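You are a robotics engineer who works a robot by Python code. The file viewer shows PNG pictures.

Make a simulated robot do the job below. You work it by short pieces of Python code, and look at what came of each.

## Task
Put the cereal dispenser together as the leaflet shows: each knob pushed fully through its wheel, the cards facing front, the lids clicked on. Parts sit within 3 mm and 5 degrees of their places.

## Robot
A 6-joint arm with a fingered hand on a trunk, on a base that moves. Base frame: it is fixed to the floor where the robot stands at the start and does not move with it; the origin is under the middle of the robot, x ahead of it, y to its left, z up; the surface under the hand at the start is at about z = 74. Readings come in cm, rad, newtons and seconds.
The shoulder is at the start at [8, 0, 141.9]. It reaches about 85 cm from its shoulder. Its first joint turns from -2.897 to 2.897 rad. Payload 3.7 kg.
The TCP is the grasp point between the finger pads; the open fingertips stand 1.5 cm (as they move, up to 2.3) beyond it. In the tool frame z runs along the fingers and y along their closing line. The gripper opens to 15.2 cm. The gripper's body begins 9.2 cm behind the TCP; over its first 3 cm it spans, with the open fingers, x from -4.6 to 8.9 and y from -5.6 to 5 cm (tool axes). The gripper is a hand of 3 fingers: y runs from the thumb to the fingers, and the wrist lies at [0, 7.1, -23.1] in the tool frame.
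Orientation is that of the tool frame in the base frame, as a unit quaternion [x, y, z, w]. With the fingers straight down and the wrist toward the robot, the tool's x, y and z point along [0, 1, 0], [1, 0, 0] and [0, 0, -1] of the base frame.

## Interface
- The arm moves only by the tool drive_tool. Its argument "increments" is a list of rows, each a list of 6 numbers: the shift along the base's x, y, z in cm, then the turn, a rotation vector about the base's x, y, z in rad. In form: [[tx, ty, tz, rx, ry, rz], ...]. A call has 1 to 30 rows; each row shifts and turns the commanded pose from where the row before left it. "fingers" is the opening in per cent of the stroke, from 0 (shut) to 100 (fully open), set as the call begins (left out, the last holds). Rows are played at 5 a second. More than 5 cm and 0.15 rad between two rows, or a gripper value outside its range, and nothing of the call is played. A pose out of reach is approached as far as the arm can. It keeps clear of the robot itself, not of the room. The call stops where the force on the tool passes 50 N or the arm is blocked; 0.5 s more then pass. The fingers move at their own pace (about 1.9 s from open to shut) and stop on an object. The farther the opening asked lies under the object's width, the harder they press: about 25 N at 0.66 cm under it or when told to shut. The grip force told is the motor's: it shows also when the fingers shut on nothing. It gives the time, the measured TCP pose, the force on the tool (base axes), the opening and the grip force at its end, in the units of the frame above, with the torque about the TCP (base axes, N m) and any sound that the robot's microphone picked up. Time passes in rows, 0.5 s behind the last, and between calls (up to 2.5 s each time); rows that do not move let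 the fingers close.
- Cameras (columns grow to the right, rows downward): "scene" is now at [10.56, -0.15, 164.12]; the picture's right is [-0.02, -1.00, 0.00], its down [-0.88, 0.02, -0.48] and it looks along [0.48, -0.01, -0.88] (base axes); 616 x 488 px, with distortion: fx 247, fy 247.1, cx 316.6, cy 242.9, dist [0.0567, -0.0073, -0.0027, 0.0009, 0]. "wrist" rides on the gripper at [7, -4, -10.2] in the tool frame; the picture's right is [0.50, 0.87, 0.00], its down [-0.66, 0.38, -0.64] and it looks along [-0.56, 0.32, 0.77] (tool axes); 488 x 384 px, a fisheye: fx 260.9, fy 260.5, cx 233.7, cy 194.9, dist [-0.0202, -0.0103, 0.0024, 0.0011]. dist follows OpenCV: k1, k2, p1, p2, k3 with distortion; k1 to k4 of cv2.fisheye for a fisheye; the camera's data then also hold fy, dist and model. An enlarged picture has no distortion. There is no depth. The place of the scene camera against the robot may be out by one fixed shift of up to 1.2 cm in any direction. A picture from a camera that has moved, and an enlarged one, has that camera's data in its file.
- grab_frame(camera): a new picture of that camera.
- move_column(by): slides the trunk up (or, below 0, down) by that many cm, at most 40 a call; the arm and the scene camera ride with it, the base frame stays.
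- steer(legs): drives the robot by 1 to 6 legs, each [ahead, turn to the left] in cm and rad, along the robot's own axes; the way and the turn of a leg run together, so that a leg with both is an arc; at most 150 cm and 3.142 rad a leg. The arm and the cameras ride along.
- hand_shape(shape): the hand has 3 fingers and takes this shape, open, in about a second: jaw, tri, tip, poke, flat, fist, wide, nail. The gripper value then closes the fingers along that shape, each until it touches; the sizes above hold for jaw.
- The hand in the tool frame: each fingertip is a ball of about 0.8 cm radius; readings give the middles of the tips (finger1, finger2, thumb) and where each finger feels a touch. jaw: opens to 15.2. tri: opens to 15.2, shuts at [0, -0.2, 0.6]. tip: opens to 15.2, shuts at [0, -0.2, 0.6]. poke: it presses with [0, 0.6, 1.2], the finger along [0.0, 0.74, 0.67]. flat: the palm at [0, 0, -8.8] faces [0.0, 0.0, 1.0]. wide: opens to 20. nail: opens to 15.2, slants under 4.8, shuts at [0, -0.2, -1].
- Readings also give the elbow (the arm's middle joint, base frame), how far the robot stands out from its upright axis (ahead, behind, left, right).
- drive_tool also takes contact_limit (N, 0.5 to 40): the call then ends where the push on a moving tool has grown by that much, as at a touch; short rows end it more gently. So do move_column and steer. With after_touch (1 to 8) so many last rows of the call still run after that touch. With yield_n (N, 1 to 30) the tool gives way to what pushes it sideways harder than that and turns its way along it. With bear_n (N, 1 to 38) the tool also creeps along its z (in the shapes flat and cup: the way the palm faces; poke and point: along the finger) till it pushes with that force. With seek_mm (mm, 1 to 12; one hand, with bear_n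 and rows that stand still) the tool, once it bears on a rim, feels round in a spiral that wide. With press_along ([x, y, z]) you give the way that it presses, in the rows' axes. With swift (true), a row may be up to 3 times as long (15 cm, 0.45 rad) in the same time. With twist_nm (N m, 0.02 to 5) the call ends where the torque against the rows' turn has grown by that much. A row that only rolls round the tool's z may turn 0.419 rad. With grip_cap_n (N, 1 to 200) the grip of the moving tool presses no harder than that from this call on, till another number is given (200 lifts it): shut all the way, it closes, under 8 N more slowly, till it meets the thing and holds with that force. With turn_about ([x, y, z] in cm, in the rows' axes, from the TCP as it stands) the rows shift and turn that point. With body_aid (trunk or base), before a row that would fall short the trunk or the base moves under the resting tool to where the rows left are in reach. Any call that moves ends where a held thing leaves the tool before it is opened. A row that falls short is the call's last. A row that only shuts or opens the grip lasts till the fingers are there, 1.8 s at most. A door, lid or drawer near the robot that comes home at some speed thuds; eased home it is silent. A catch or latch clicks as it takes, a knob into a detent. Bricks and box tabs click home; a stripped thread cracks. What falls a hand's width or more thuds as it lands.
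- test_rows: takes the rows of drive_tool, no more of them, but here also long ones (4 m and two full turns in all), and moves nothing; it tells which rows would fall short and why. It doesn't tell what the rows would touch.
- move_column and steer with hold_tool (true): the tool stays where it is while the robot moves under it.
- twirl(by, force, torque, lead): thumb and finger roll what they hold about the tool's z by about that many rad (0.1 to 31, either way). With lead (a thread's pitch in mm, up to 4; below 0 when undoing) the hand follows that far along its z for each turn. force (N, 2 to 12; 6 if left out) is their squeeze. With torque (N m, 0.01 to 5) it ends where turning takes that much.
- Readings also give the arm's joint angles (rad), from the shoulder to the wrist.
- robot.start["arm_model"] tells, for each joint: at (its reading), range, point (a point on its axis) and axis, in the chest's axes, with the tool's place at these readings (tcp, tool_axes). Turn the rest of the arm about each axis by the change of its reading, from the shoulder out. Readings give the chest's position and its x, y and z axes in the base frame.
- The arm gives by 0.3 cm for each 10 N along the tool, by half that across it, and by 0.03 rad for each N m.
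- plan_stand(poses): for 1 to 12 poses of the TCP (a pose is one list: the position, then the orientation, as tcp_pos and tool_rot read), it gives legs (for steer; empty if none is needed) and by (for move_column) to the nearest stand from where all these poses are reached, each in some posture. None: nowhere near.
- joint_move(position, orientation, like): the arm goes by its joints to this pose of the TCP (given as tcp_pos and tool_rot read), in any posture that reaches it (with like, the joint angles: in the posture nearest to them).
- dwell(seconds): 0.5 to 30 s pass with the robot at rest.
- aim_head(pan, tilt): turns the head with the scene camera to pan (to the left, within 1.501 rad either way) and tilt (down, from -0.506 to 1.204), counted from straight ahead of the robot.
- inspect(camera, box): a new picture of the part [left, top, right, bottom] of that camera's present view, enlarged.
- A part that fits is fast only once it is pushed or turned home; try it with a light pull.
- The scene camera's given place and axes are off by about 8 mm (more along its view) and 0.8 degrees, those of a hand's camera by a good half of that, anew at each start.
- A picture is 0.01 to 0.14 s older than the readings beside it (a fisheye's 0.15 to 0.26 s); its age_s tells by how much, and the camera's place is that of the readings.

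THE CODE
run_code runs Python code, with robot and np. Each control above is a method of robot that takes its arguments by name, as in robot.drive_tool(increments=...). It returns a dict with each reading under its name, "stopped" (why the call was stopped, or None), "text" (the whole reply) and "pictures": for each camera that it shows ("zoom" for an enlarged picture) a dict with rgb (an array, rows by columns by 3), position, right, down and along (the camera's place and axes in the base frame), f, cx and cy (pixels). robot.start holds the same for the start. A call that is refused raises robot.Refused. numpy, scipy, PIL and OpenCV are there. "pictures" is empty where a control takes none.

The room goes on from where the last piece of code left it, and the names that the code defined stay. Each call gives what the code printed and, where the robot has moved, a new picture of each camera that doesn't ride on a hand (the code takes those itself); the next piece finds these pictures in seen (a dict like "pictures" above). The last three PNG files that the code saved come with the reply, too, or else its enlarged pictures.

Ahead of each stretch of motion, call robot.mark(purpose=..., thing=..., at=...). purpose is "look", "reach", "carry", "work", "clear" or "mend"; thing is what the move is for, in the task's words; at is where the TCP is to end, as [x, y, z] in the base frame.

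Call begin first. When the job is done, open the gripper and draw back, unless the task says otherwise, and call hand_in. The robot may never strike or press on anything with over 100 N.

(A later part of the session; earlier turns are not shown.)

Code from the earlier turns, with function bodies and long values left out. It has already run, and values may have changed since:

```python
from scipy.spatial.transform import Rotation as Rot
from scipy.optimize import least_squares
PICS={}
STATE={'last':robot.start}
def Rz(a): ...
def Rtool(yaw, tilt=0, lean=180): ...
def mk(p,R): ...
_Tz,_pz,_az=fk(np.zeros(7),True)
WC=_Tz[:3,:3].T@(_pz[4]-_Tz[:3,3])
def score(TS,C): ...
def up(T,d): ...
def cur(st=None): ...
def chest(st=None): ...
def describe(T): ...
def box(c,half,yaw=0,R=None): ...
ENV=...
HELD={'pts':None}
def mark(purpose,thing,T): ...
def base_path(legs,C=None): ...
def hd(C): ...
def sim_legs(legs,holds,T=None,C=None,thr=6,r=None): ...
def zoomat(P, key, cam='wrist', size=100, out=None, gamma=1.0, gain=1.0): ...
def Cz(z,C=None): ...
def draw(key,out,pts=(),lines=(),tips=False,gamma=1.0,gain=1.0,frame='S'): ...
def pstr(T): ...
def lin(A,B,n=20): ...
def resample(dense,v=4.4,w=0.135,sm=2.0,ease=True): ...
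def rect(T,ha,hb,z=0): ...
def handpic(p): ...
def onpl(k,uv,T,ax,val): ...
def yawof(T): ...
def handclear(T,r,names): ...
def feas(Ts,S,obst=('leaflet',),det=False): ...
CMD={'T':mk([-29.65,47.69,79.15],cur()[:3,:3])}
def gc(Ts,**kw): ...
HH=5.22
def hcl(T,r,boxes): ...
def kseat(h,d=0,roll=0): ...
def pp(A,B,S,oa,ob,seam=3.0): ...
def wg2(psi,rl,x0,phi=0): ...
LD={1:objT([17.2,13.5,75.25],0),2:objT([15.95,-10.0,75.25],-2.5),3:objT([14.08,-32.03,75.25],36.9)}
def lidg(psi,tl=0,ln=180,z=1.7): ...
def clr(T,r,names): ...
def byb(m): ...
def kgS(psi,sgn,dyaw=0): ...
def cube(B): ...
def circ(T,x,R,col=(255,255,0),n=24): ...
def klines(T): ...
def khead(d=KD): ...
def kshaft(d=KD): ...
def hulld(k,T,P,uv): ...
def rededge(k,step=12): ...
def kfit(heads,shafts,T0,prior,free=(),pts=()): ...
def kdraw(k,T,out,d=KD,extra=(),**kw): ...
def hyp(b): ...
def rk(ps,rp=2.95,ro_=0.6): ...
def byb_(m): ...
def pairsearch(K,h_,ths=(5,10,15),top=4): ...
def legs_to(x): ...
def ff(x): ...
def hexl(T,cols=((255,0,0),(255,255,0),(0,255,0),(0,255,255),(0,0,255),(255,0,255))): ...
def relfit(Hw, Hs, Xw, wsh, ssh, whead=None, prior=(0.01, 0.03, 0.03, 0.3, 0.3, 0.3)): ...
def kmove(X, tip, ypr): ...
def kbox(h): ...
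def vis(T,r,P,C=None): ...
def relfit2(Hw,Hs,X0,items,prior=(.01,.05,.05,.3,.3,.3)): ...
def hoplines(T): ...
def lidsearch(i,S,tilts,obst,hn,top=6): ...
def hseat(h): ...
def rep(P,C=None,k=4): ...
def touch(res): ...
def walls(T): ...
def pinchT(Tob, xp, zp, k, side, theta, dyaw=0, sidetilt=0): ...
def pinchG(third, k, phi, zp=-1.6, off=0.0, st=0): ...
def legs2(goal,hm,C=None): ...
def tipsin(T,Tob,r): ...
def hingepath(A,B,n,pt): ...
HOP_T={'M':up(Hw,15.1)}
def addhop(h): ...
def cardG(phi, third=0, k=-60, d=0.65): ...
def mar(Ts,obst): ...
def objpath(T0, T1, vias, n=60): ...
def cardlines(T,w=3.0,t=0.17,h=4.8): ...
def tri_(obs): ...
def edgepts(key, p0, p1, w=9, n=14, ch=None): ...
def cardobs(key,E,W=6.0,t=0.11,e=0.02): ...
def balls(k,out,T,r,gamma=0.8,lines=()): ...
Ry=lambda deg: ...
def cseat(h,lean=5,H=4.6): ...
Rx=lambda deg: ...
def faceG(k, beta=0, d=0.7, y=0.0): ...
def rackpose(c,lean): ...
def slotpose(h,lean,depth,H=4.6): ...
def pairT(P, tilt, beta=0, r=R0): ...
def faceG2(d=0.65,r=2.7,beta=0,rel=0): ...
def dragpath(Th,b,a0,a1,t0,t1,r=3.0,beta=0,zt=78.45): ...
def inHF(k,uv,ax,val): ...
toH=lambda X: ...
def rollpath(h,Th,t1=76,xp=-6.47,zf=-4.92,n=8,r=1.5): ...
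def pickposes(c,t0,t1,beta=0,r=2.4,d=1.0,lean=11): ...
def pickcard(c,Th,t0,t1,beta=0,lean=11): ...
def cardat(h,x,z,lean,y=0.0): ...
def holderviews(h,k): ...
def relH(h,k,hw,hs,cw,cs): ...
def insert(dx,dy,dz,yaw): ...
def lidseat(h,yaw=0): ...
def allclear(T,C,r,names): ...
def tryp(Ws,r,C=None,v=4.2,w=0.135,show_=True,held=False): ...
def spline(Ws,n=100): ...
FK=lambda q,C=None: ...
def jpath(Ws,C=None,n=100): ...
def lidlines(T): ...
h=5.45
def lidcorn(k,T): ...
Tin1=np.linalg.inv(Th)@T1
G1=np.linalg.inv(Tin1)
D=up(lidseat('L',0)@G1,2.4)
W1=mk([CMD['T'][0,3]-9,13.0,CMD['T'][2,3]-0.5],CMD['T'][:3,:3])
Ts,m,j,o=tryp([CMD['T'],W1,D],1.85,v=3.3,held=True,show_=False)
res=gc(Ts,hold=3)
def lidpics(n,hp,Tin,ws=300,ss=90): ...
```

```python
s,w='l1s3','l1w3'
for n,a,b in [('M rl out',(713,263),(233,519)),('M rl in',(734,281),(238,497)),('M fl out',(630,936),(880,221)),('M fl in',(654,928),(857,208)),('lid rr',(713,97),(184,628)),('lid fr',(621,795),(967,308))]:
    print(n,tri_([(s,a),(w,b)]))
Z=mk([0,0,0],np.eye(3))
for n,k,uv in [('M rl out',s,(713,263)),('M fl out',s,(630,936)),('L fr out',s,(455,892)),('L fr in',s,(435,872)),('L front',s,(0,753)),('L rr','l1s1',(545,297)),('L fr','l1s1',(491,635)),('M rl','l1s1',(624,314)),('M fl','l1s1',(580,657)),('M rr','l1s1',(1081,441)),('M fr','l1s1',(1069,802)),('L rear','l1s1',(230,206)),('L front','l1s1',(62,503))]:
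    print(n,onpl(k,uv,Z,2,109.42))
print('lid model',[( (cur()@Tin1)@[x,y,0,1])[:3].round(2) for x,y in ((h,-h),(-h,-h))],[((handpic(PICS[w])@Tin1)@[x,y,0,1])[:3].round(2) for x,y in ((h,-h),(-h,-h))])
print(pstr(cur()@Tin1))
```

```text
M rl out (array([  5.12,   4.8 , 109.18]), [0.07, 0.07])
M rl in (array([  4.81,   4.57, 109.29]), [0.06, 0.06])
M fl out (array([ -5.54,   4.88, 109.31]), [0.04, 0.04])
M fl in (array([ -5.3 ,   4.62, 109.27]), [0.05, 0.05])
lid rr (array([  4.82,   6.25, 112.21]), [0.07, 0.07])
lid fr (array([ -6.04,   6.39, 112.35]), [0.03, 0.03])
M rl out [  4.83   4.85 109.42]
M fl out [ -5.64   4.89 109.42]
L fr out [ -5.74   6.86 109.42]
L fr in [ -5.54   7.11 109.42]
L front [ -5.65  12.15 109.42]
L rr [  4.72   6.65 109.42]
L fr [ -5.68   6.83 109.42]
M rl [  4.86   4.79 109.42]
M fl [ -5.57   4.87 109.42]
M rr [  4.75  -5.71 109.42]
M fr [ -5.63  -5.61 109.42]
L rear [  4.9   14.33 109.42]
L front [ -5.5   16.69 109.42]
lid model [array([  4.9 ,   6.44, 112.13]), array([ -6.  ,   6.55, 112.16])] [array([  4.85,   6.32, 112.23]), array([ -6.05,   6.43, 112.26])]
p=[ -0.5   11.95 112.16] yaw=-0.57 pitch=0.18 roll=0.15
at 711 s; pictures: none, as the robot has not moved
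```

```python
Tl=cur()@Tin1; c0=Tl[:3,3].copy()
def lidmove(d,rv_deg=(0,0,0),Tin=None):
    Tin=HELD['T'] if Tin is None else Tin
    c=(CMD['T']@Tin)[:3,3]; R=Rot.from_rotvec(np.radians(rv_deg)).as_matrix()
    return mk(c+np.array(d)+R@(CMD['T'][:3,3]-c),R@CMD['T'][:3,:3])
D=lidmove([0.33,0.28,-1.3],(0,-0.3,-0.45))
Tprev=cur()
mark('carry','lid',D)
res=gc(resample(lin(CMD['T'],D),v=0.7),hold=3,contact_limit=2)
print('moved',((cur()@Tin1)[:3,3]-c0).round(2),pstr(cur()@Tin1))
zoomat(HOP_T['L'][:3,3]+[0,-6.0,1.2],'l1s4',cam='scene',size=56)
draw('l1s4','a.png',gamma=0.9)
zoomat(HOP_T['L'][:3,3]+[0,-6.0,1],'l1w4',size=215)
draw('l1w4','b.png',gamma=1.0)
```

```text
t=713.3 p=[ -0.03  12.26 112.7 ] psi=128.3 tilt=16.9 lean=124 F=[ 0.5  0.5 -0.8] M=[ 0.   -0.01  0.01] w=2.19 g=14.5 stop=None
   q [0.475, 0.63, 0.0, 1.785, -0.668, -1.607, -2.655] base [-58.1  23.9 141. ] 22.2 tips [[1.58, 0.87, 0.6], [-1.62, 0.9, 0.49], [-0.08, -1.8, 0.65]] ['mean force: [0.16, -0.04, -1.23]', 'touch: [[1.2, 0.65, 0.47], [-1.05, 0.71, 0.37], [0.1, -1.33, 0.56]]', "joints allow a turn about the tool's z of: [0.873, -0.349]", 'stops so far: 3']
   meas-cmd [-0.07 -0.1  -0.05] [ 0.16  0.   -0.05]
moved [ 0.42  0.35 -1.3 ] p=[ -0.08  12.3  110.86] yaw=-1.10 pitch=-0.29 roll=0.16
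at 713 s; pictures: scene, a.png, b.png
```

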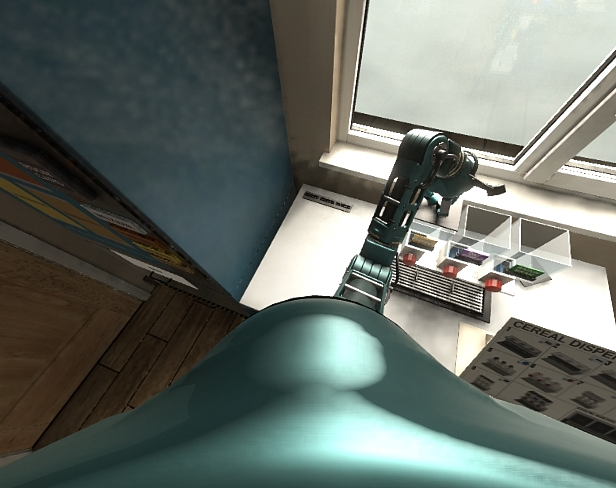

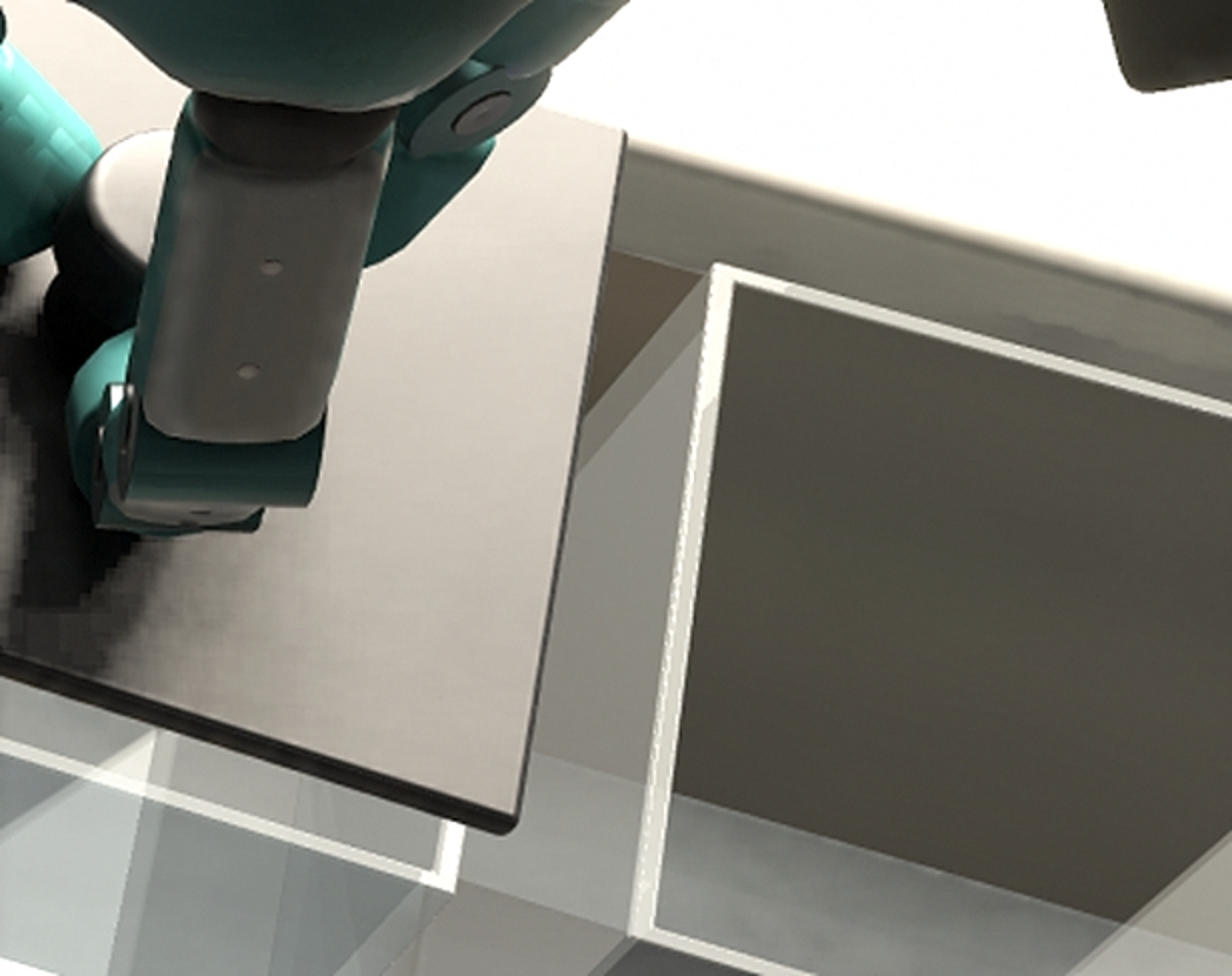

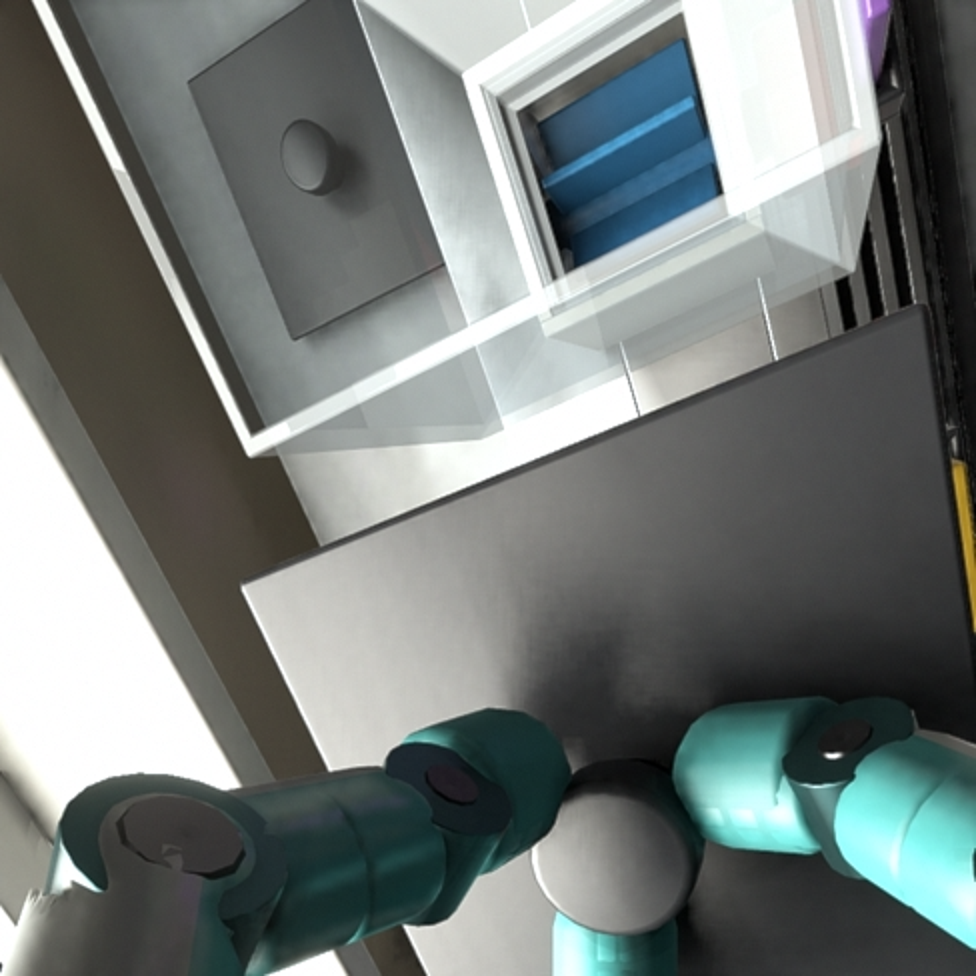

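```python
s,w='l1s4','l1w4'
for n,a,b in [('M rl out',(713,263),(249,458)),('M rl in',(734,281),(252,437)),('M fl out',(630,936),(880,142)),('M fl in',(654,928),(858,128)),('lid rr',(628,131),(239,582)),('lid fr',(520,818),(925,302))]:
    print(n,tri_([(s,a),(w,b)]))
```

```text
M rl out (array([  5.07,   4.82, 109.22]), [0.07, 0.07])
M rl in (array([  4.79,   4.58, 109.3 ]), [0.07, 0.07])
M fl out (array([ -5.53,   4.89, 109.29]), [0.06, 0.06])
M fl in (array([ -5.31,   4.64, 109.27]), [0.07, 0.07])
lid rr (array([  5.18,   6.67, 110.93]), [0.07, 0.07])
lid fr (array([ -5.59,   6.88, 110.9 ]), [0.05, 0.05])
at 713 s; pictures: none, as the robot has not moved
```

```python
c0=(cur()@Tin1)[:3,3].copy()
D1=lidmove([-0.14,-0.18,-0.3]); D2=lidmove([-0.14,-0.18,-1.5])
mark('carry','lid',D2)
res=gc([D1]+resample(lin(D1,D2),v=0.2,ease=False),hold=3,contact_limit=2.5); print(touch(res))
print('moved',((cur()@Tin1)[:3,3]-c0).round(2),pstr(cur()@Tin1))
zoomat(HOP_T['L'][:3,3]+[0,-2.0,0.5],'l1s5',cam='scene',size=70)
draw('l1s5','a.png',gamma=0.9)
zoomat(HOP_T['L'][:3,3]+[0,-2.0,1],'l1w5',size=290)
draw('l1w5','b.png',lines=lidlines(handpic(PICS['l1w5'])@Tin1))
```

```text
t=715.5 p=[ -0.27  12.08 111.46] psi=128.3 tilt=16.9 lean=123 F=[-0.   0.4 -0.7] M=[-0.04 -0.03  0.01] w=2.22 g=15.4 stop=stopped in row 9: the force on the tool changed by as much as was asked; the commanded pose now lies on the row's line, as far along as the tool got
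   q [0.48, 0.604, 0.0, 1.78, -0.665, -1.58, -2.637] base [-58.1  23.9 141. ] 22.2 tips [[1.59, 0.99, 0.43], [-1.62, 0.9, 0.49], [-0.08, -1.8, 0.65]] ['touch: [[1.22, 0.59, 0.47], [-1.08, 0.72, 0.41], [0.08, -1.2, 0.53]]', "joints allow a turn about the tool's z of: [0.873, -0.349]", 'heard: snap', 'stops so far: 3', "stopped in row 9: the force on the tool changed by as much as was asked; the commanded pose now lies on the row's line, as far along as the tool got"]
   meas-cmd [-0.17 -0.11  0.21] [ 0.11  0.1  -0.06]
 [[1.22, 0.59, 0.47], [-1.08, 0.72, 0.41], [0.08, -1.2, 0.53]]
moved [-0.25 -0.19 -1.24] p=[ -0.33  12.11 109.62] yaw=-1.11 pitch=-0.19 roll=0.11
at 716 s; pictures: scene, a.png, b.png
```

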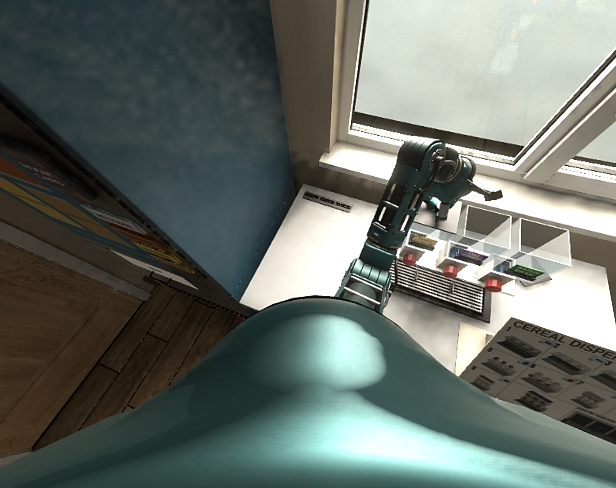

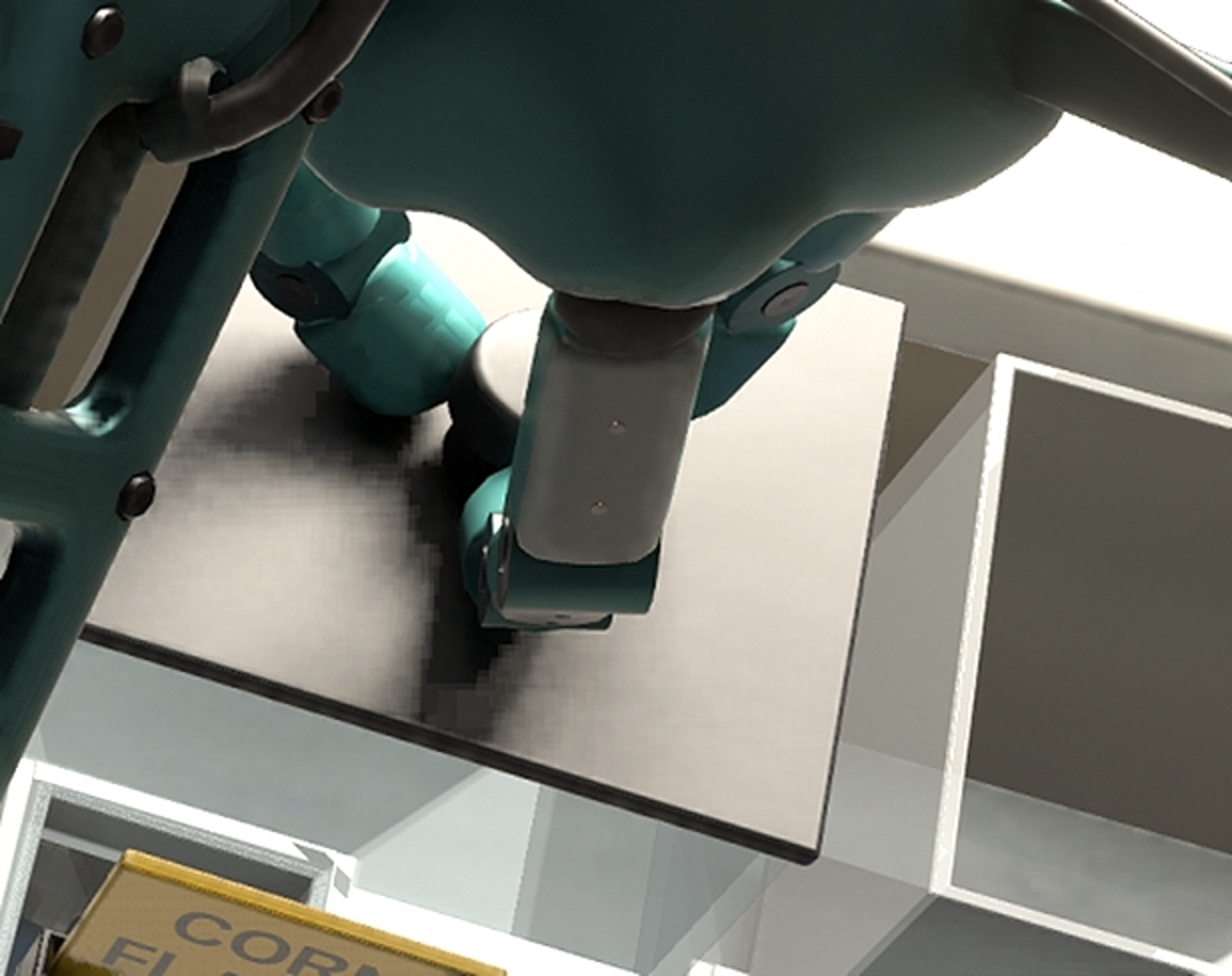

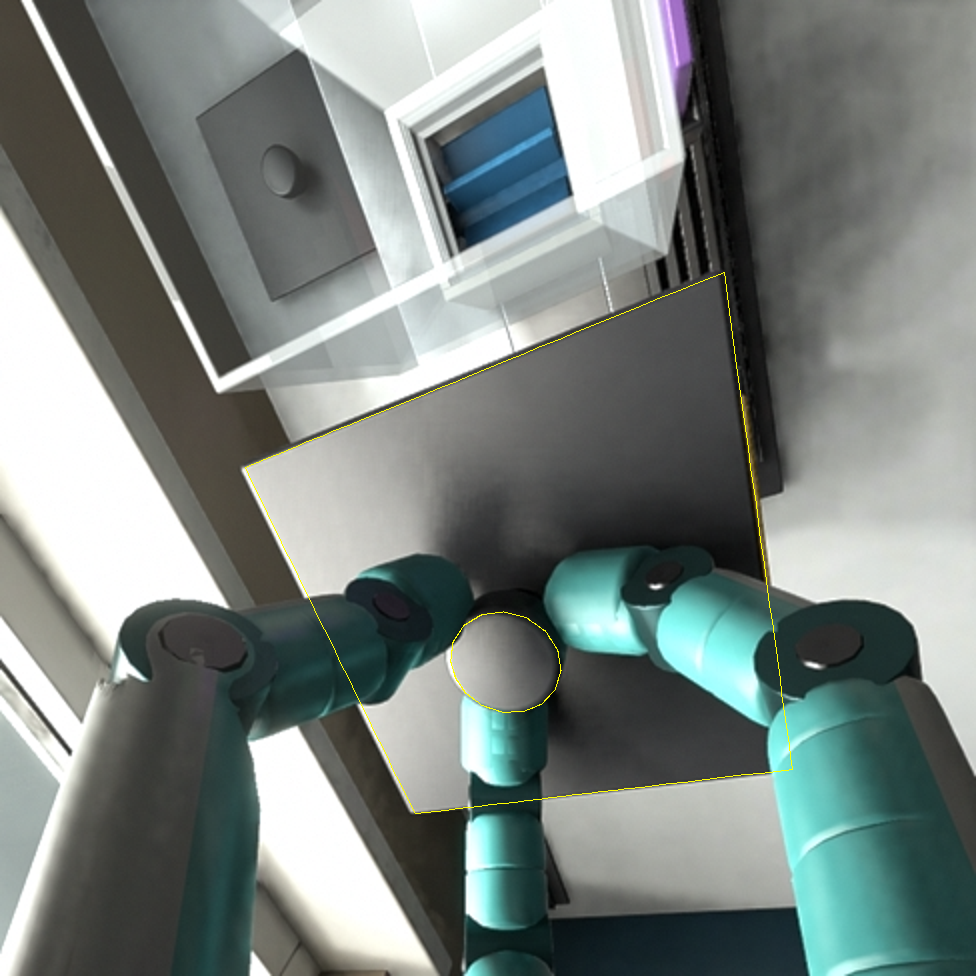

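```python
Tseat=cur().copy(); CMD['T']=Tseat
mark('work','lid',Tseat)
res=gc([up(Tseat,-0.1*i) for i in range(1,5)],hold=2,contact_limit=9); print(touch(res), pstr(cur()@Tin1))
```

```text
t=717.2 p=[ -0.28  12.19 111.37] psi=128.2 tilt=17.0 lean=124 F=[-0.9  0.1  4.9] M=[ 0.03 -0.03 -0.01] w=2.22 g=15.3 stop=None
   q [0.48, 0.6, 0.0, 1.778, -0.665, -1.571, -2.634] base [-58.2  24.  141. ] 22.2 tips [[1.59, 0.99, 0.43], [-1.62, 0.9, 0.49], [-0.08, -1.8, 0.65]] ['mean force: [-0.42, 1.21, 4.42]', 'touch: [[1.18, 0.56, 0.37], [-1.08, 0.69, 0.49], [0.15, -1.25, 0.52]]', "joints allow a turn about the tool's z of: [0.873, -0.349]", 'stops so far: 3']
   meas-cmd [-0.    0.11  0.31] [ 0.01 -0.27 -0.08]
 [[1.18, 0.56, 0.37], [-1.08, 0.69, 0.49], [0.15, -1.25, 0.52]] p=[ -0.32  12.22 109.53] yaw=-1.19 pitch=-0.46 roll=0.13
at 717 s; pictures: scene
```

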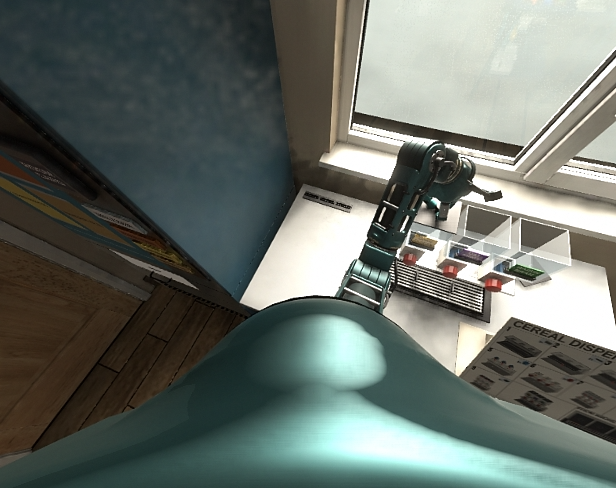

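```python
mark('work','lid',up(Tseat,0.15))
res=gc([up(Tseat,-0.2),up(Tseat,0.0),up(Tseat,0.08),up(Tseat,0.16)],hold=4); print(touch(res), pstr(cur()@Tin1))
zoomat(HOP_T['L'][:3,3]+[0,-6.0,1.2],'l1s6',cam='scene',size=56)
draw('l1s6','a.png',gamma=0.9)
zoomat(HOP_T['L'][:3,3]+[0,-6.0,1],'l1w6',size=235)
draw('l1w6','b.png',gamma=1.0)
```

```text
t=719.3 p=[ -0.16  12.05 111.54] psi=128.3 tilt=16.9 lean=123 F=[ 0.2 -0.4 -3.9] M=[-0.    0.01  0.02] w=2.22 g=14.8 stop=None
   q [0.478, 0.606, 0.0, 1.78, -0.665, -1.581, -2.639] base [-58.  24. 141.] 22.2 tips [[1.59, 0.99, 0.43], [-1.62, 0.9, 0.49], [-0.08, -1.8, 0.65]] ['mean force: [-0.13, 0.27, -3.46]', 'touch: [[1.2, 0.56, 0.48], [-1.09, 0.71, 0.45], [0.14, -1.27, 0.51]]', "joints allow a turn about the tool's z of: [0.873, -0.349]", 'stops so far: 3']
   meas-cmd [ 0.11 -0.03 -0.08] [0. 0. 0.]
 [[1.2, 0.56, 0.48], [-1.09, 0.71, 0.45], [0.14, -1.27, 0.51]] p=[ -0.21  12.08 109.7 ] yaw=-1.11 pitch=-0.19 roll=0.11
at 719 s; pictures: scene, a.png, b.png
```

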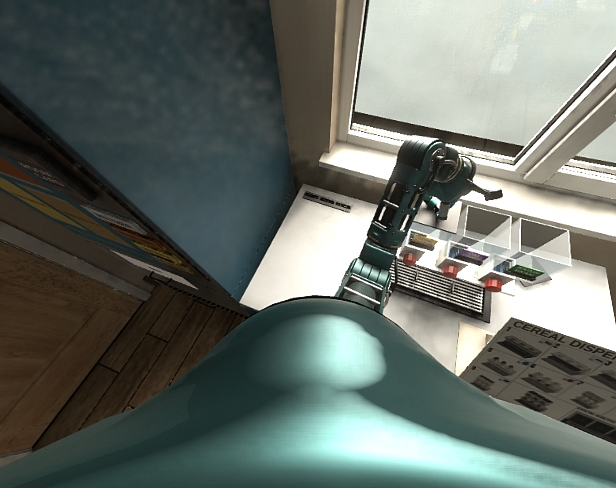

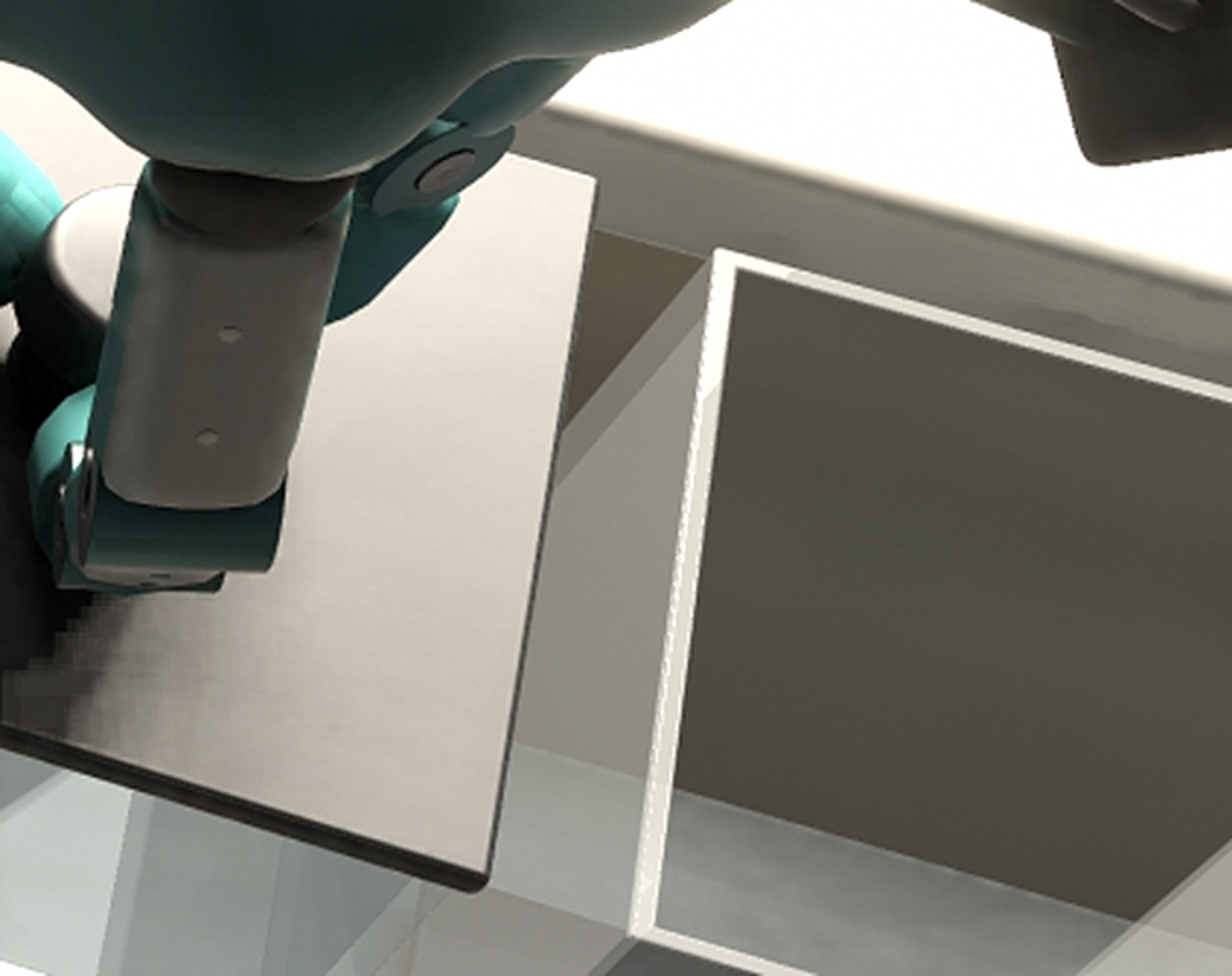

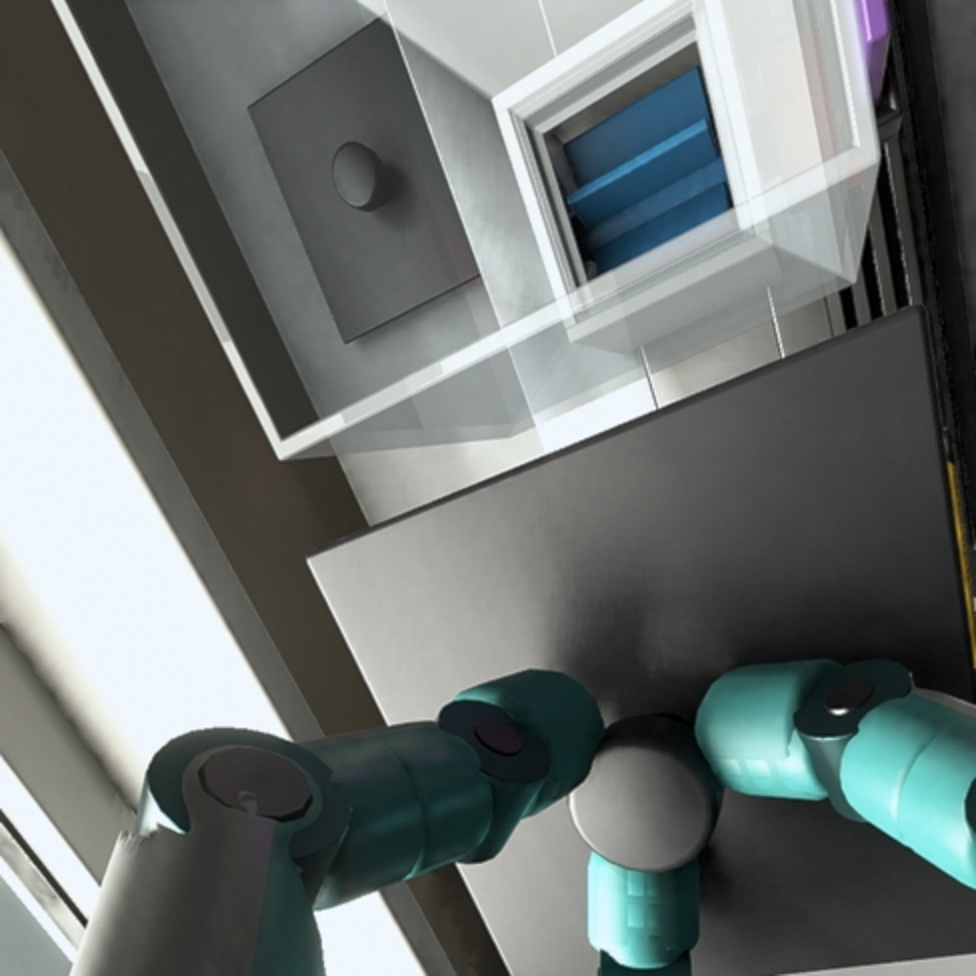

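```python
s,w='l1s6','l1w6'
for n,a,b in [('M rl out',(716,247),(280,461)),('M fl out',(630,937),(880,159)),('lid rr',(598,180),(305,558)),('lid fr',(491,875),(924,303))]:
    print(n,tri_([(s,a),(w,b)]))
```

```text
M rl out (array([  5.3,   4.7, 109. ]), [0.04, 0.04])
M fl out (array([ -5.56,   4.85, 109.32]), [0.0, 0.0])
lid rr (array([  5.34,   6.39, 109.59]), [0.07, 0.07])
lid fr (array([ -5.74,   6.66, 109.93]), [0.01, 0.01])
at 719 s; pictures: none, as the robot has not moved
```

```python
print([l for l in STATE['last']['text'].split('\n') if 'stands' in l or 'trunk' in l])
import types
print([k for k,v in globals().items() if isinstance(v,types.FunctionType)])
for n in ('table','cord','sill','wall','wall2','chair','leaflet'): print(n,ENV[n][0].round(1),ENV[n][1].round(1))
```

```text
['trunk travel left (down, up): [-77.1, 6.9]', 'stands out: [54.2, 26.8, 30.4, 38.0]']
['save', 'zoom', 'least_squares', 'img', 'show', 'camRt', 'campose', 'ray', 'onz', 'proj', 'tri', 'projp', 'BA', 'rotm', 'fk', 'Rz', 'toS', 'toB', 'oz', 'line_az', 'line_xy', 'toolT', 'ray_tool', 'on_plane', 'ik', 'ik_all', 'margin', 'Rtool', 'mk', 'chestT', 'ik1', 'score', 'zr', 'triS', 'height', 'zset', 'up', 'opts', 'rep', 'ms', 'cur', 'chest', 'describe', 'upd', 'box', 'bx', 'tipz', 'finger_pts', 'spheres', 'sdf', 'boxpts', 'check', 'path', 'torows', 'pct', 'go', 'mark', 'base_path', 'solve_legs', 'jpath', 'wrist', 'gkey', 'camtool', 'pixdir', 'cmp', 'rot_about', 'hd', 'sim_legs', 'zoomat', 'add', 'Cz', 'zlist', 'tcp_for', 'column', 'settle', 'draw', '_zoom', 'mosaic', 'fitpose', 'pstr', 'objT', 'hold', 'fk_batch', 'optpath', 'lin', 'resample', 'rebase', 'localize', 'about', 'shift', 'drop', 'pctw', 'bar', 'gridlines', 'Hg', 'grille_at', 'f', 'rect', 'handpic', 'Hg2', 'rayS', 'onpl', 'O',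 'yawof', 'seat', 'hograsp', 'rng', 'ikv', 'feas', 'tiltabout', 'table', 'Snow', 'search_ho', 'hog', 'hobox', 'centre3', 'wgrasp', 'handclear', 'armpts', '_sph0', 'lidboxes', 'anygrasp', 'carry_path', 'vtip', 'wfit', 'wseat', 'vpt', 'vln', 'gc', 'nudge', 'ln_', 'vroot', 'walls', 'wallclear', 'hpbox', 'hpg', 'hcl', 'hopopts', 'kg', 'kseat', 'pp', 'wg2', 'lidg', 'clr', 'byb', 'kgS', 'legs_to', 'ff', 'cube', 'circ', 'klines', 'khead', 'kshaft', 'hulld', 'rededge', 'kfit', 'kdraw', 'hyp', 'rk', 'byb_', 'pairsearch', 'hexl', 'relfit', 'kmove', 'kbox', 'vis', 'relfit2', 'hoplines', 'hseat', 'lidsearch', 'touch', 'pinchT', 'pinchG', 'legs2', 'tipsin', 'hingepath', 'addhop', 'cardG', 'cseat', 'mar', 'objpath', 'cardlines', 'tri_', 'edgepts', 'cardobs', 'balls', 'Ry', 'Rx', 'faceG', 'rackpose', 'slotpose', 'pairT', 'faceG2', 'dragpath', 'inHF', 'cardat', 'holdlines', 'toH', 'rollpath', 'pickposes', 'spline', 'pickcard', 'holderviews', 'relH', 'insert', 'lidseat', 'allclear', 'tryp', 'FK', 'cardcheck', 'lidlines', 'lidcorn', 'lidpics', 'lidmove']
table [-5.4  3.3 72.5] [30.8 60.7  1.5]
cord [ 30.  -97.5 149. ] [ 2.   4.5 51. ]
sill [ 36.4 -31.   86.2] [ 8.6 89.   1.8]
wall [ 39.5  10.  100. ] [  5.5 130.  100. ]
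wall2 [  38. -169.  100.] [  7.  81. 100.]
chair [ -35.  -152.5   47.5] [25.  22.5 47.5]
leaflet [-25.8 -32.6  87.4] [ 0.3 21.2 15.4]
at 719 s; pictures: none, as the robot has not moved
```

```python
HOP_T['L']=mk([-0.24,12.0,109.28],Rz(np.radians(-1.1)))
def lidseat(h,yaw=0): return HOP_T[h]@mk([0,0,0.3],Rz(np.radians(yaw)))
for hp in 'MR': HOP_T[hp][2,3]=109.3
ENV['lidL']=box([-0.24,12.0,109.45],[5.45,5.45,0.2]); ENV['lidLk']=box([-0.24,12.0,110.7],[1.25,1.25,1.1])
obst=('leaflet','TR','TM','TL','HR','top','back','sill','cardR')
hn=['TR','TM','HR','HM','top','back','sill','table']
def Sg(a,b,hh,zs): return np.array([[a,b,hh,z] for z in zs],float)
out=[]
for a in (-5,-2.4,0):
  for tl in (19,21,23):
    best=[]
    for ln in (265,270,275,280,285):
      for dps in (0,5,10,15,20):
        G=lidg(ln+dps,tl,ln,1.45)
        Tp=LD[2]@mk([0,0,0],Rz(-np.radians(yawof(LD[2]))))@G; Gl=np.linalg.inv(LD[2])@Tp
        Tq=lidseat('M')@Gl
        m1,c1,q1_=feas([Tp,up(Tp,4)],Sg(a,-83.2,85,range(92,125,2)),obst=obst,det=True)
        m2,c2,q2_=feas([Tq,up(Tq,3)],Sg(a,-83.2,85,range(120,147,2)),obst=obst,det=True)
        s1=np.minimum(m1,c1/15); s2=np.minimum(m2,c2/15); j1=s1.argmax(); j2=s2.argmax()
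        best.append((round(float(min(s1[j1],s2[j2])),2),ln,ln+dps,92+2*int(j1),round(float(m1[j1]),2),round(float(c1[j1]),1),120+2*int(j2),round(float(m2[j2]),2),round(float(handclear(Tp,2.7,hn[:-1])),1),q2_[j2].round(2).tolist()))
    print(a,tl); [print('   ',b) for b in sorted(best,reverse=True)[:3]]
```

```text
-5 19
    (0.01, 270, 270, 116, 0.31, 8.1, 132, 0.01, 1.6, [-0.01, 1.45, 0.0, 0.35, 0.13, -0.78, 2.99])
    (0.01, 265, 275, 114, 0.39, 8.1, 132, 0.01, 1.8, [-0.01, 1.47, 0.0, 0.32, 0.18, -0.78, 2.87])
    (0.0, 270, 275, 114, 0.39, 8.6, 132, 0.0, 1.9, [-0.0, 1.49, 0.0, 0.27, 0.23, -0.75, 2.84])
-5 21
    (0.08, 265, 275, 114, 0.4, 8.4, 132, 0.08, 1.8, [-0.01, 1.36, 0.0, 0.56, 0.17, -0.86, 2.89])
    (0.07, 270, 275, 114, 0.41, 9.0, 132, 0.07, 1.9, [-0.0, 1.36, 0.0, 0.54, 0.21, -0.86, 2.88])
    (0.06, 275, 275, 114, 0.41, 9.4, 132, 0.06, 2.0, [0.01, 1.37, 0.0, 0.52, 0.25, -0.85, 2.87])
-5 23
    (0.13, 270, 275, 114, 0.42, 9.0, 134, 0.13, 1.9, [-0.0, 1.26, 0.0, 0.67, 0.22, -0.85, 2.88])
    (0.13, 265, 280, 112, 0.49, 9.0, 132, 0.13, 2.1, [-0.0, 1.31, 0.0, 0.66, 0.25, -0.9, 2.77])
    (0.12, 275, 275, 114, 0.43, 9.0, 132, 0.12, 2.0, [0.01, 1.31, 0.0, 0.65, 0.25, -0.88, 2.88])
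-2.4 19
    (0.02, 270, 275, 116, 0.36, 8.6, 132, 0.02, 1.9, [-0.05, 1.44, 0.0, 0.39, 0.16, -0.81, 2.92])
    (0.02, 265, 275, 118, 0.36, 8.1, 132, 0.02, 1.8, [-0.06, 1.43, 0.0, 0.4, 0.13, -0.81, 2.93])
    (0.01, 275, 275, 116, 0.37, 9.2, 132, 0.01, 2.0, [-0.04, 1.45, 0.0, 0.35, 0.21, -0.79, 2.9])
-2.4 21
    (0.08, 275, 275, 116, 0.38, 9.4, 132, 0.08, 2.0, [-0.03, 1.35, 0.0, 0.56, 0.2, -0.87, 2.93])
    (0.08, 270, 280, 114, 0.46, 9.5, 132, 0.08, 2.2, [-0.04, 1.36, 0.0, 0.55, 0.24, -0.87, 2.81])
    (0.08, 265, 280, 116, 0.46, 8.9, 132, 0.08, 2.1, [-0.05, 1.36, 0.0, 0.56, 0.2, -0.88, 2.82])
-2.4 23
    (0.15, 265, 280, 116, 0.5, 9.0, 132, 0.15, 2.1, [-0.05, 1.29, 0.0, 0.68, 0.2, -0.9, 2.82])
    (0.14, 270, 280, 116, 0.47, 9.2, 132, 0.14, 2.2, [-0.03, 1.3, 0.0, 0.68, 0.24, -0.9, 2.81])
    (0.13, 275, 280, 114, 0.47, 8.5, 132, 0.13, 2.3, [-0.02, 1.3, 0.0, 0.66, 0.28, -0.89, 2.81])
0 19
    (0.02, 275, 275, 118, 0.34, 9.2, 132, 0.02, 2.0, [-0.08, 1.44, 0.0, 0.39, 0.16, -0.8, 2.96])
    (0.02, 270, 275, 120, 0.33, 8.6, 132, 0.02, 1.9, [-0.09, 1.43, 0.0, 0.41, 0.12, -0.81, 2.98])
    (0.02, 265, 275, 120, 0.35, 8.1, 134, 0.02, 1.8, [-0.1, 1.39, 0.0, 0.42, 0.08, -0.79, 2.98])
0 21
    (0.08, 275, 280, 116, 0.44, 8.9, 132, 0.08, 2.3, [-0.06, 1.36, 0.0, 0.56, 0.24, -0.87, 2.85])
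    (0.08, 270, 280, 118, 0.43, 9.5, 132, 0.08, 2.2, [-0.08, 1.35, 0.0, 0.57, 0.2, -0.87, 2.86])
    (0.08, 265, 280, 118, 0.45, 8.9, 132, 0.08, 2.1, [-0.09, 1.35, 0.0, 0.57, 0.16, -0.87, 2.86])
0 23
    (0.14, 275, 280, 116, 0.45, 8.5, 132, 0.14, 2.3, [-0.06, 1.3, 0.0, 0.68, 0.24, -0.89, 2.86])
    (0.14, 270, 280, 118, 0.47, 9.2, 134, 0.14, 2.2, [-0.07, 1.26, 0.0, 0.69, 0.2, -0.86, 2.85])
    (0.14, 265, 285, 116, 0.54, 9.3, 132, 0.14, 2.4, [-0.08, 1.3, 0.0, 0.67, 0.23, -0.91, 2.75])
at 719 s; pictures: none, as the robot has not moved
```

```python
C0=chest()
legs=None
def route(x): return [[0,x[0]],[x[1],0],[86,1.89+x[3]],[x[2],1.25+x[4]]]
goal=np.array([-2.4,-83.0,82.])
def fr(x):
    P=base_path(route(x),C0); E=P[-1]; mid=P[19]
    return [E[0,3]-goal[0],E[1,3]-goal[1],(hd(E)-goal[2]),0.3*(mid[0,3]+68),0.3*(mid[1,3]+41.5),0.1*(x[2]-22)]
s=least_squares(fr,[-2.1,66,22,0,0]); legs=[[float(a),float(b)] for a,b in route(s.x)]; print(np.round(legs,3))
P=base_path(legs,C0)
for c in P[9::3]: print(c[:2,3].round(1),round(hd(c)))
CE=P[-1]
Tp2=mk(LD[2][:3,3],np.eye(3))@lidg(280,22,272,1.5)
for z in (116,120,124,128): 
    for dz in (0,5,20,36): print(z,dz,np.round(score(up(Tp2,dz),Cz(z,CE))[0],2),score(up(Tp2,dz),Cz(z,CE))[1].round(2) if score(up(Tp2,dz),Cz(z,CE))[1] is not None else None)
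print(tipsin(Tp2,LD[2],1.85))
```

```text
[[ 0.    -2.109]
 [66.206  0.   ]
 [86.     1.789]
 [21.909  1.365]]
[-58.  24.] -99
[-61.    4.3] -99
[-64.  -15.3] -99
[-67.  -34.9] -99
[-67.6 -58.6] -78
[-55.9 -81.3] -47
[-34.3 -94.9] -17
[-15.1 -96.5] 12
[ -9.1 -93.9] 35
[ -4.6 -89.1] 59
[ -2.4 -83. ] 82
116 0 0.47 [ 0.21  0.76  0.    1.04  0.58 -0.86  2.43]
116 5 0.47 [ 0.21  0.79  0.    1.16  0.52 -0.99  2.53]
116 20 0.28 [ 0.21  1.01  0.    1.31  0.44 -1.32  2.72]
116 36 0.2 [ 0.21  1.38  0.    1.14  0.43 -1.5   2.8 ]
120 0 0.32 [ 0.21  0.76  0.    0.89  0.67 -0.74  2.31]
120 5 0.51 [ 0.21  0.76  0.    1.07  0.57 -0.89  2.45]
120 20 0.32 [ 0.21  0.94  0.    1.3   0.45 -1.25  2.68]
120 36 0.21 [ 0.21  1.27  0.    1.22  0.43 -1.47  2.79]
124 0 0.14 [ 0.21  0.79  0.    0.67  0.83 -0.6   2.1 ]
124 5 0.36 [ 0.21  0.75  0.    0.93  0.64 -0.77  2.34]
124 20 0.37 [ 0.21  0.87  0.    1.27  0.47 -1.16  2.64]
124 36 0.23 [ 0.21  1.18  0.    1.27  0.43 -1.43  2.77]
128 0 -0.13 None
128 5 0.19 [ 0.21  0.78  0.    0.74  0.77 -0.64  2.17]
128 20 0.42 [ 0.21  0.82  0.    1.22  0.49 -1.07  2.58]
128 36 0.25 [ 0.21  1.09  0.    1.3   0.44 -1.38  2.75]
[array([ 1.76, -0.51,  1.24]), array([-1.37, -1.17,  1.07]), array([-0.39,  1.67,  2.19])]
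at 719 s; pictures: none, as the robot has not moved
```

```python
HELD['pts']=None
def travel(q1,rho,z,dpsi,C=C0):
    d=hd(C)-np.degrees(q1); sh=(C@[*_pz[1],1])[:3]
    R=Rtool(d+dpsi,0,180); Wxy=sh[:2]+rho*np.array([np.cos(np.radians(d)),np.sin(np.radians(d))])
    o=R@WC; return mk([Wxy[0]-o[0],Wxy[1]-o[1],z],R)
for q1,rho,dpsi in [(0,32,0),(-0.3,32,0),(-0.5,32,0),(-0.3,36,0),(-0.5,36,0),(0.2,30,0),(0,28,0),(-0.3,32,30),(0,32,40)]:
    T=travel(q1,rho,119,dpsi); s=score(T,C0); print(q1,rho,dpsi,describe(T),round(s[0],2),s[1].round(2))
    sim_legs(legs,[0]*4,T=T,C=C0,thr=12,r=2.7)
```

```text
0 32 0 p=[-27.54  36.37 119.  ] psi=22.2 tilt=0.0 lean=-180 -0.6 [-0.    0.69  0.    2.29 -3.14 -2.6  -3.14]
n=40 min margin -0.60 at 21 q=[-0.     0.687  0.     2.294 -3.141 -2.605 -3.141] maxjump 0.00 end q=[-0.     0.687  0.     2.294 -3.141 -2.605 -3.141] clear: {'cord': (-0.41, 'wrist', 29), 'wall2': (1.15, 'wrist', 30), 'wall': (3.5, 'wrist', 31)}
end p=[  2.21 -50.38 118.97] psi=82.0 tilt=0.0 lean=-77 [ -2.398 -83.001 140.918] 82.00036097900042
-0.3 32 0 p=[-31.35  42.77 119.  ] psi=39.4 tilt=0.0 lean=-180 -0.6 [-0.3   0.69  0.    2.29 -3.14 -2.6  -3.14]
n=40 min margin -0.60 at 0 q=[-0.3    0.686  0.     2.294 -3.141 -2.605 -3.141] maxjump 0.00 end q=[-0.3    0.686  0.     2.294 -3.141 -2.605 -3.141] clear: {'cord': (5.3, 'wrist', 29), 'wall2': (5.13, 'wrist', 29), 'wall': (7.46, 'wrist', 30)}
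end p=[ -5.24 -50.45 118.97] psi=99.2 tilt=0.0 lean=-77 [ -2.398 -83.001 140.918] 82.00036097900042
-0.5 32 0 p=[-34.88  46.29 119.  ] psi=50.8 tilt=0.0 lean=-180 -0.6 [-0.5   0.69  0.    2.29 -3.14 -2.6  -3.14]
n=40 min margin -0.60 at 28 q=[-0.5    0.686  0.     2.294 -3.141 -2.605 -3.141] maxjump 0.00 end q=[-0.5    0.686  0.     2.294 -3.141 -2.605 -3.141] clear: {'wall': (10.52, 'wrist', 29), 'cord': (11.55, 'wrist', 29), 'wall2': (10.24, 'wrist', 29)}
end p=[-10.05 -51.74 118.97] psi=110.6 tilt=0.0 lean=-77 [ -2.398 -83.001 140.918] 82.00036097900042
-0.3 36 0 p=[-28.26  45.31 119.  ] psi=39.4 tilt=0.0 lean=-180 -0.72 [-0.3   0.73  0.    2.13 -3.14 -2.72 -3.14]
n=40 min margin -0.72 at 21 q=[-0.3    0.731  0.     2.13  -3.141 -2.724 -3.14 ] maxjump 0.00 end q=[-0.3    0.731  0.     2.13  -3.141 -2.724 -3.14 ] clear: {'wall': (3.91, 'wrist', 29), 'cord': (4.57, 'wrist', 29), 'wall2': (2.37, 'wrist', 29)}
end p=[ -5.88 -46.51 118.98] psi=99.2 tilt=0.0 lean=-77 [ -2.398 -83.001 140.918] 82.00036097900042
-0.5 36 0 p=[-32.35  49.39 119.  ] psi=50.8 tilt=0.0 lean=-180 -0.72 [-0.5   0.73  0.    2.13 -3.14 -2.72 -3.14]
n=40 min margin -0.72 at 22 q=[-0.5    0.73   0.     2.13  -3.14  -2.724 -3.14 ] maxjump 0.00 end q=[-0.5    0.73   0.     2.13  -3.14  -2.724 -3.14 ] clear: {'cord': (9.78, 'wrist', 28), 'wall2': (9.1, 'wrist', 29), 'wall': (7.15, 'wrist', 29)}
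end p=[-11.47 -47.99 118.98] psi=110.6 tilt=0.0 lean=-77 [ -2.398 -83.001 140.918] 82.00036097900042
0.2 30 0 p=[-28.1   31.22 119.  ] psi=10.7 tilt=0.0 lean=-180 -0.54 [ 0.2   0.67  0.    2.37 -3.14 -2.54 -3.14]
n=40 min margin -0.54 at 4 q=[ 0.2    0.669  0.     2.373 -3.141 -2.543 -3.141] maxjump 0.00 end q=[ 0.2    0.669  0.     2.373 -3.141 -2.543 -3.141] clear: {'wall': (3.23, 'wrist', 32), 'cord': (-0.5, 'wrist', 30), 'wall2': (0.96, 'wrist', 31)}
end p=[  6.38 -53.45 118.97] psi=70.5 tilt=0.0 lean=-77 [ -2.398 -83.001 140.918] 82.00036097900042
0 28 0 p=[-31.24  34.86 119.  ] psi=22.2 tilt=0.0 lean=-180 -0.47 [-0.    0.65  0.    2.45 -3.14 -2.48 -3.14]
n=40 min margin -0.47 at 24 q=[-0.     0.655  0.     2.451 -3.141 -2.48  -3.141] maxjump 0.00 end q=[-0.     0.655  0.     2.451 -3.141 -2.48  -3.141] clear: {'wall': (7.2, 'wrist', 32), 'cord': (2.92, 'wrist', 30), 'wall2': (5.06, 'wrist', 31)}
end p=[  1.65 -54.34 118.97] psi=82.0 tilt=0.0 lean=-77 [ -2.398 -83.001 140.918] 82.00036097900042
-0.3 32 30 p=[-28.38  40.65 119.  ] psi=69.4 tilt=0.0 lean=-180 -0.57 [-0.3   0.69  0.    2.29 -2.49 -2.58 -2.99]
n=40 min margin -0.57 at 28 q=[-0.3    0.686  0.     2.294 -2.495 -2.578 -2.99 ] maxjump 0.00 end q=[-0.3    0.686  0.     2.294 -2.495 -2.578 -2.99 ] clear: {'cord': (5.19, 'fing1', 29), 'wall2': (5.14, 'wrist', 29), 'wall': (7.47, 'wrist', 30)}
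end p=[ -1.91 -48.95 118.97] psi=129.2 tilt=0.0 lean=-77 [ -2.398 -83.001 140.918] 82.00036097900042
0 32 40 p=[-24.29  32.79 119.  ] psi=62.2 tilt=0.0 lean=-180 -0.55 [-0.    0.69  0.    2.29 -2.29 -2.56 -2.95]
n=40 min margin -0.55 at 21 q=[-0.     0.687  0.     2.294 -2.291 -2.559 -2.952] maxjump 0.00 end q=[-0.     0.687  0.     2.294 -2.291 -2.559 -2.952] clear: {'cord': (-0.4, 'wrist', 29), 'wall2': (1.16, 'wrist', 30), 'wall': (3.51, 'wrist', 31)}
end p=[  6.93 -49.37 118.97] psi=122.0 tilt=0.0 lean=-77 [ -2.398 -83.001 140.918] 82.00036097900042
at 719 s; pictures: none, as the robot has not moved
```

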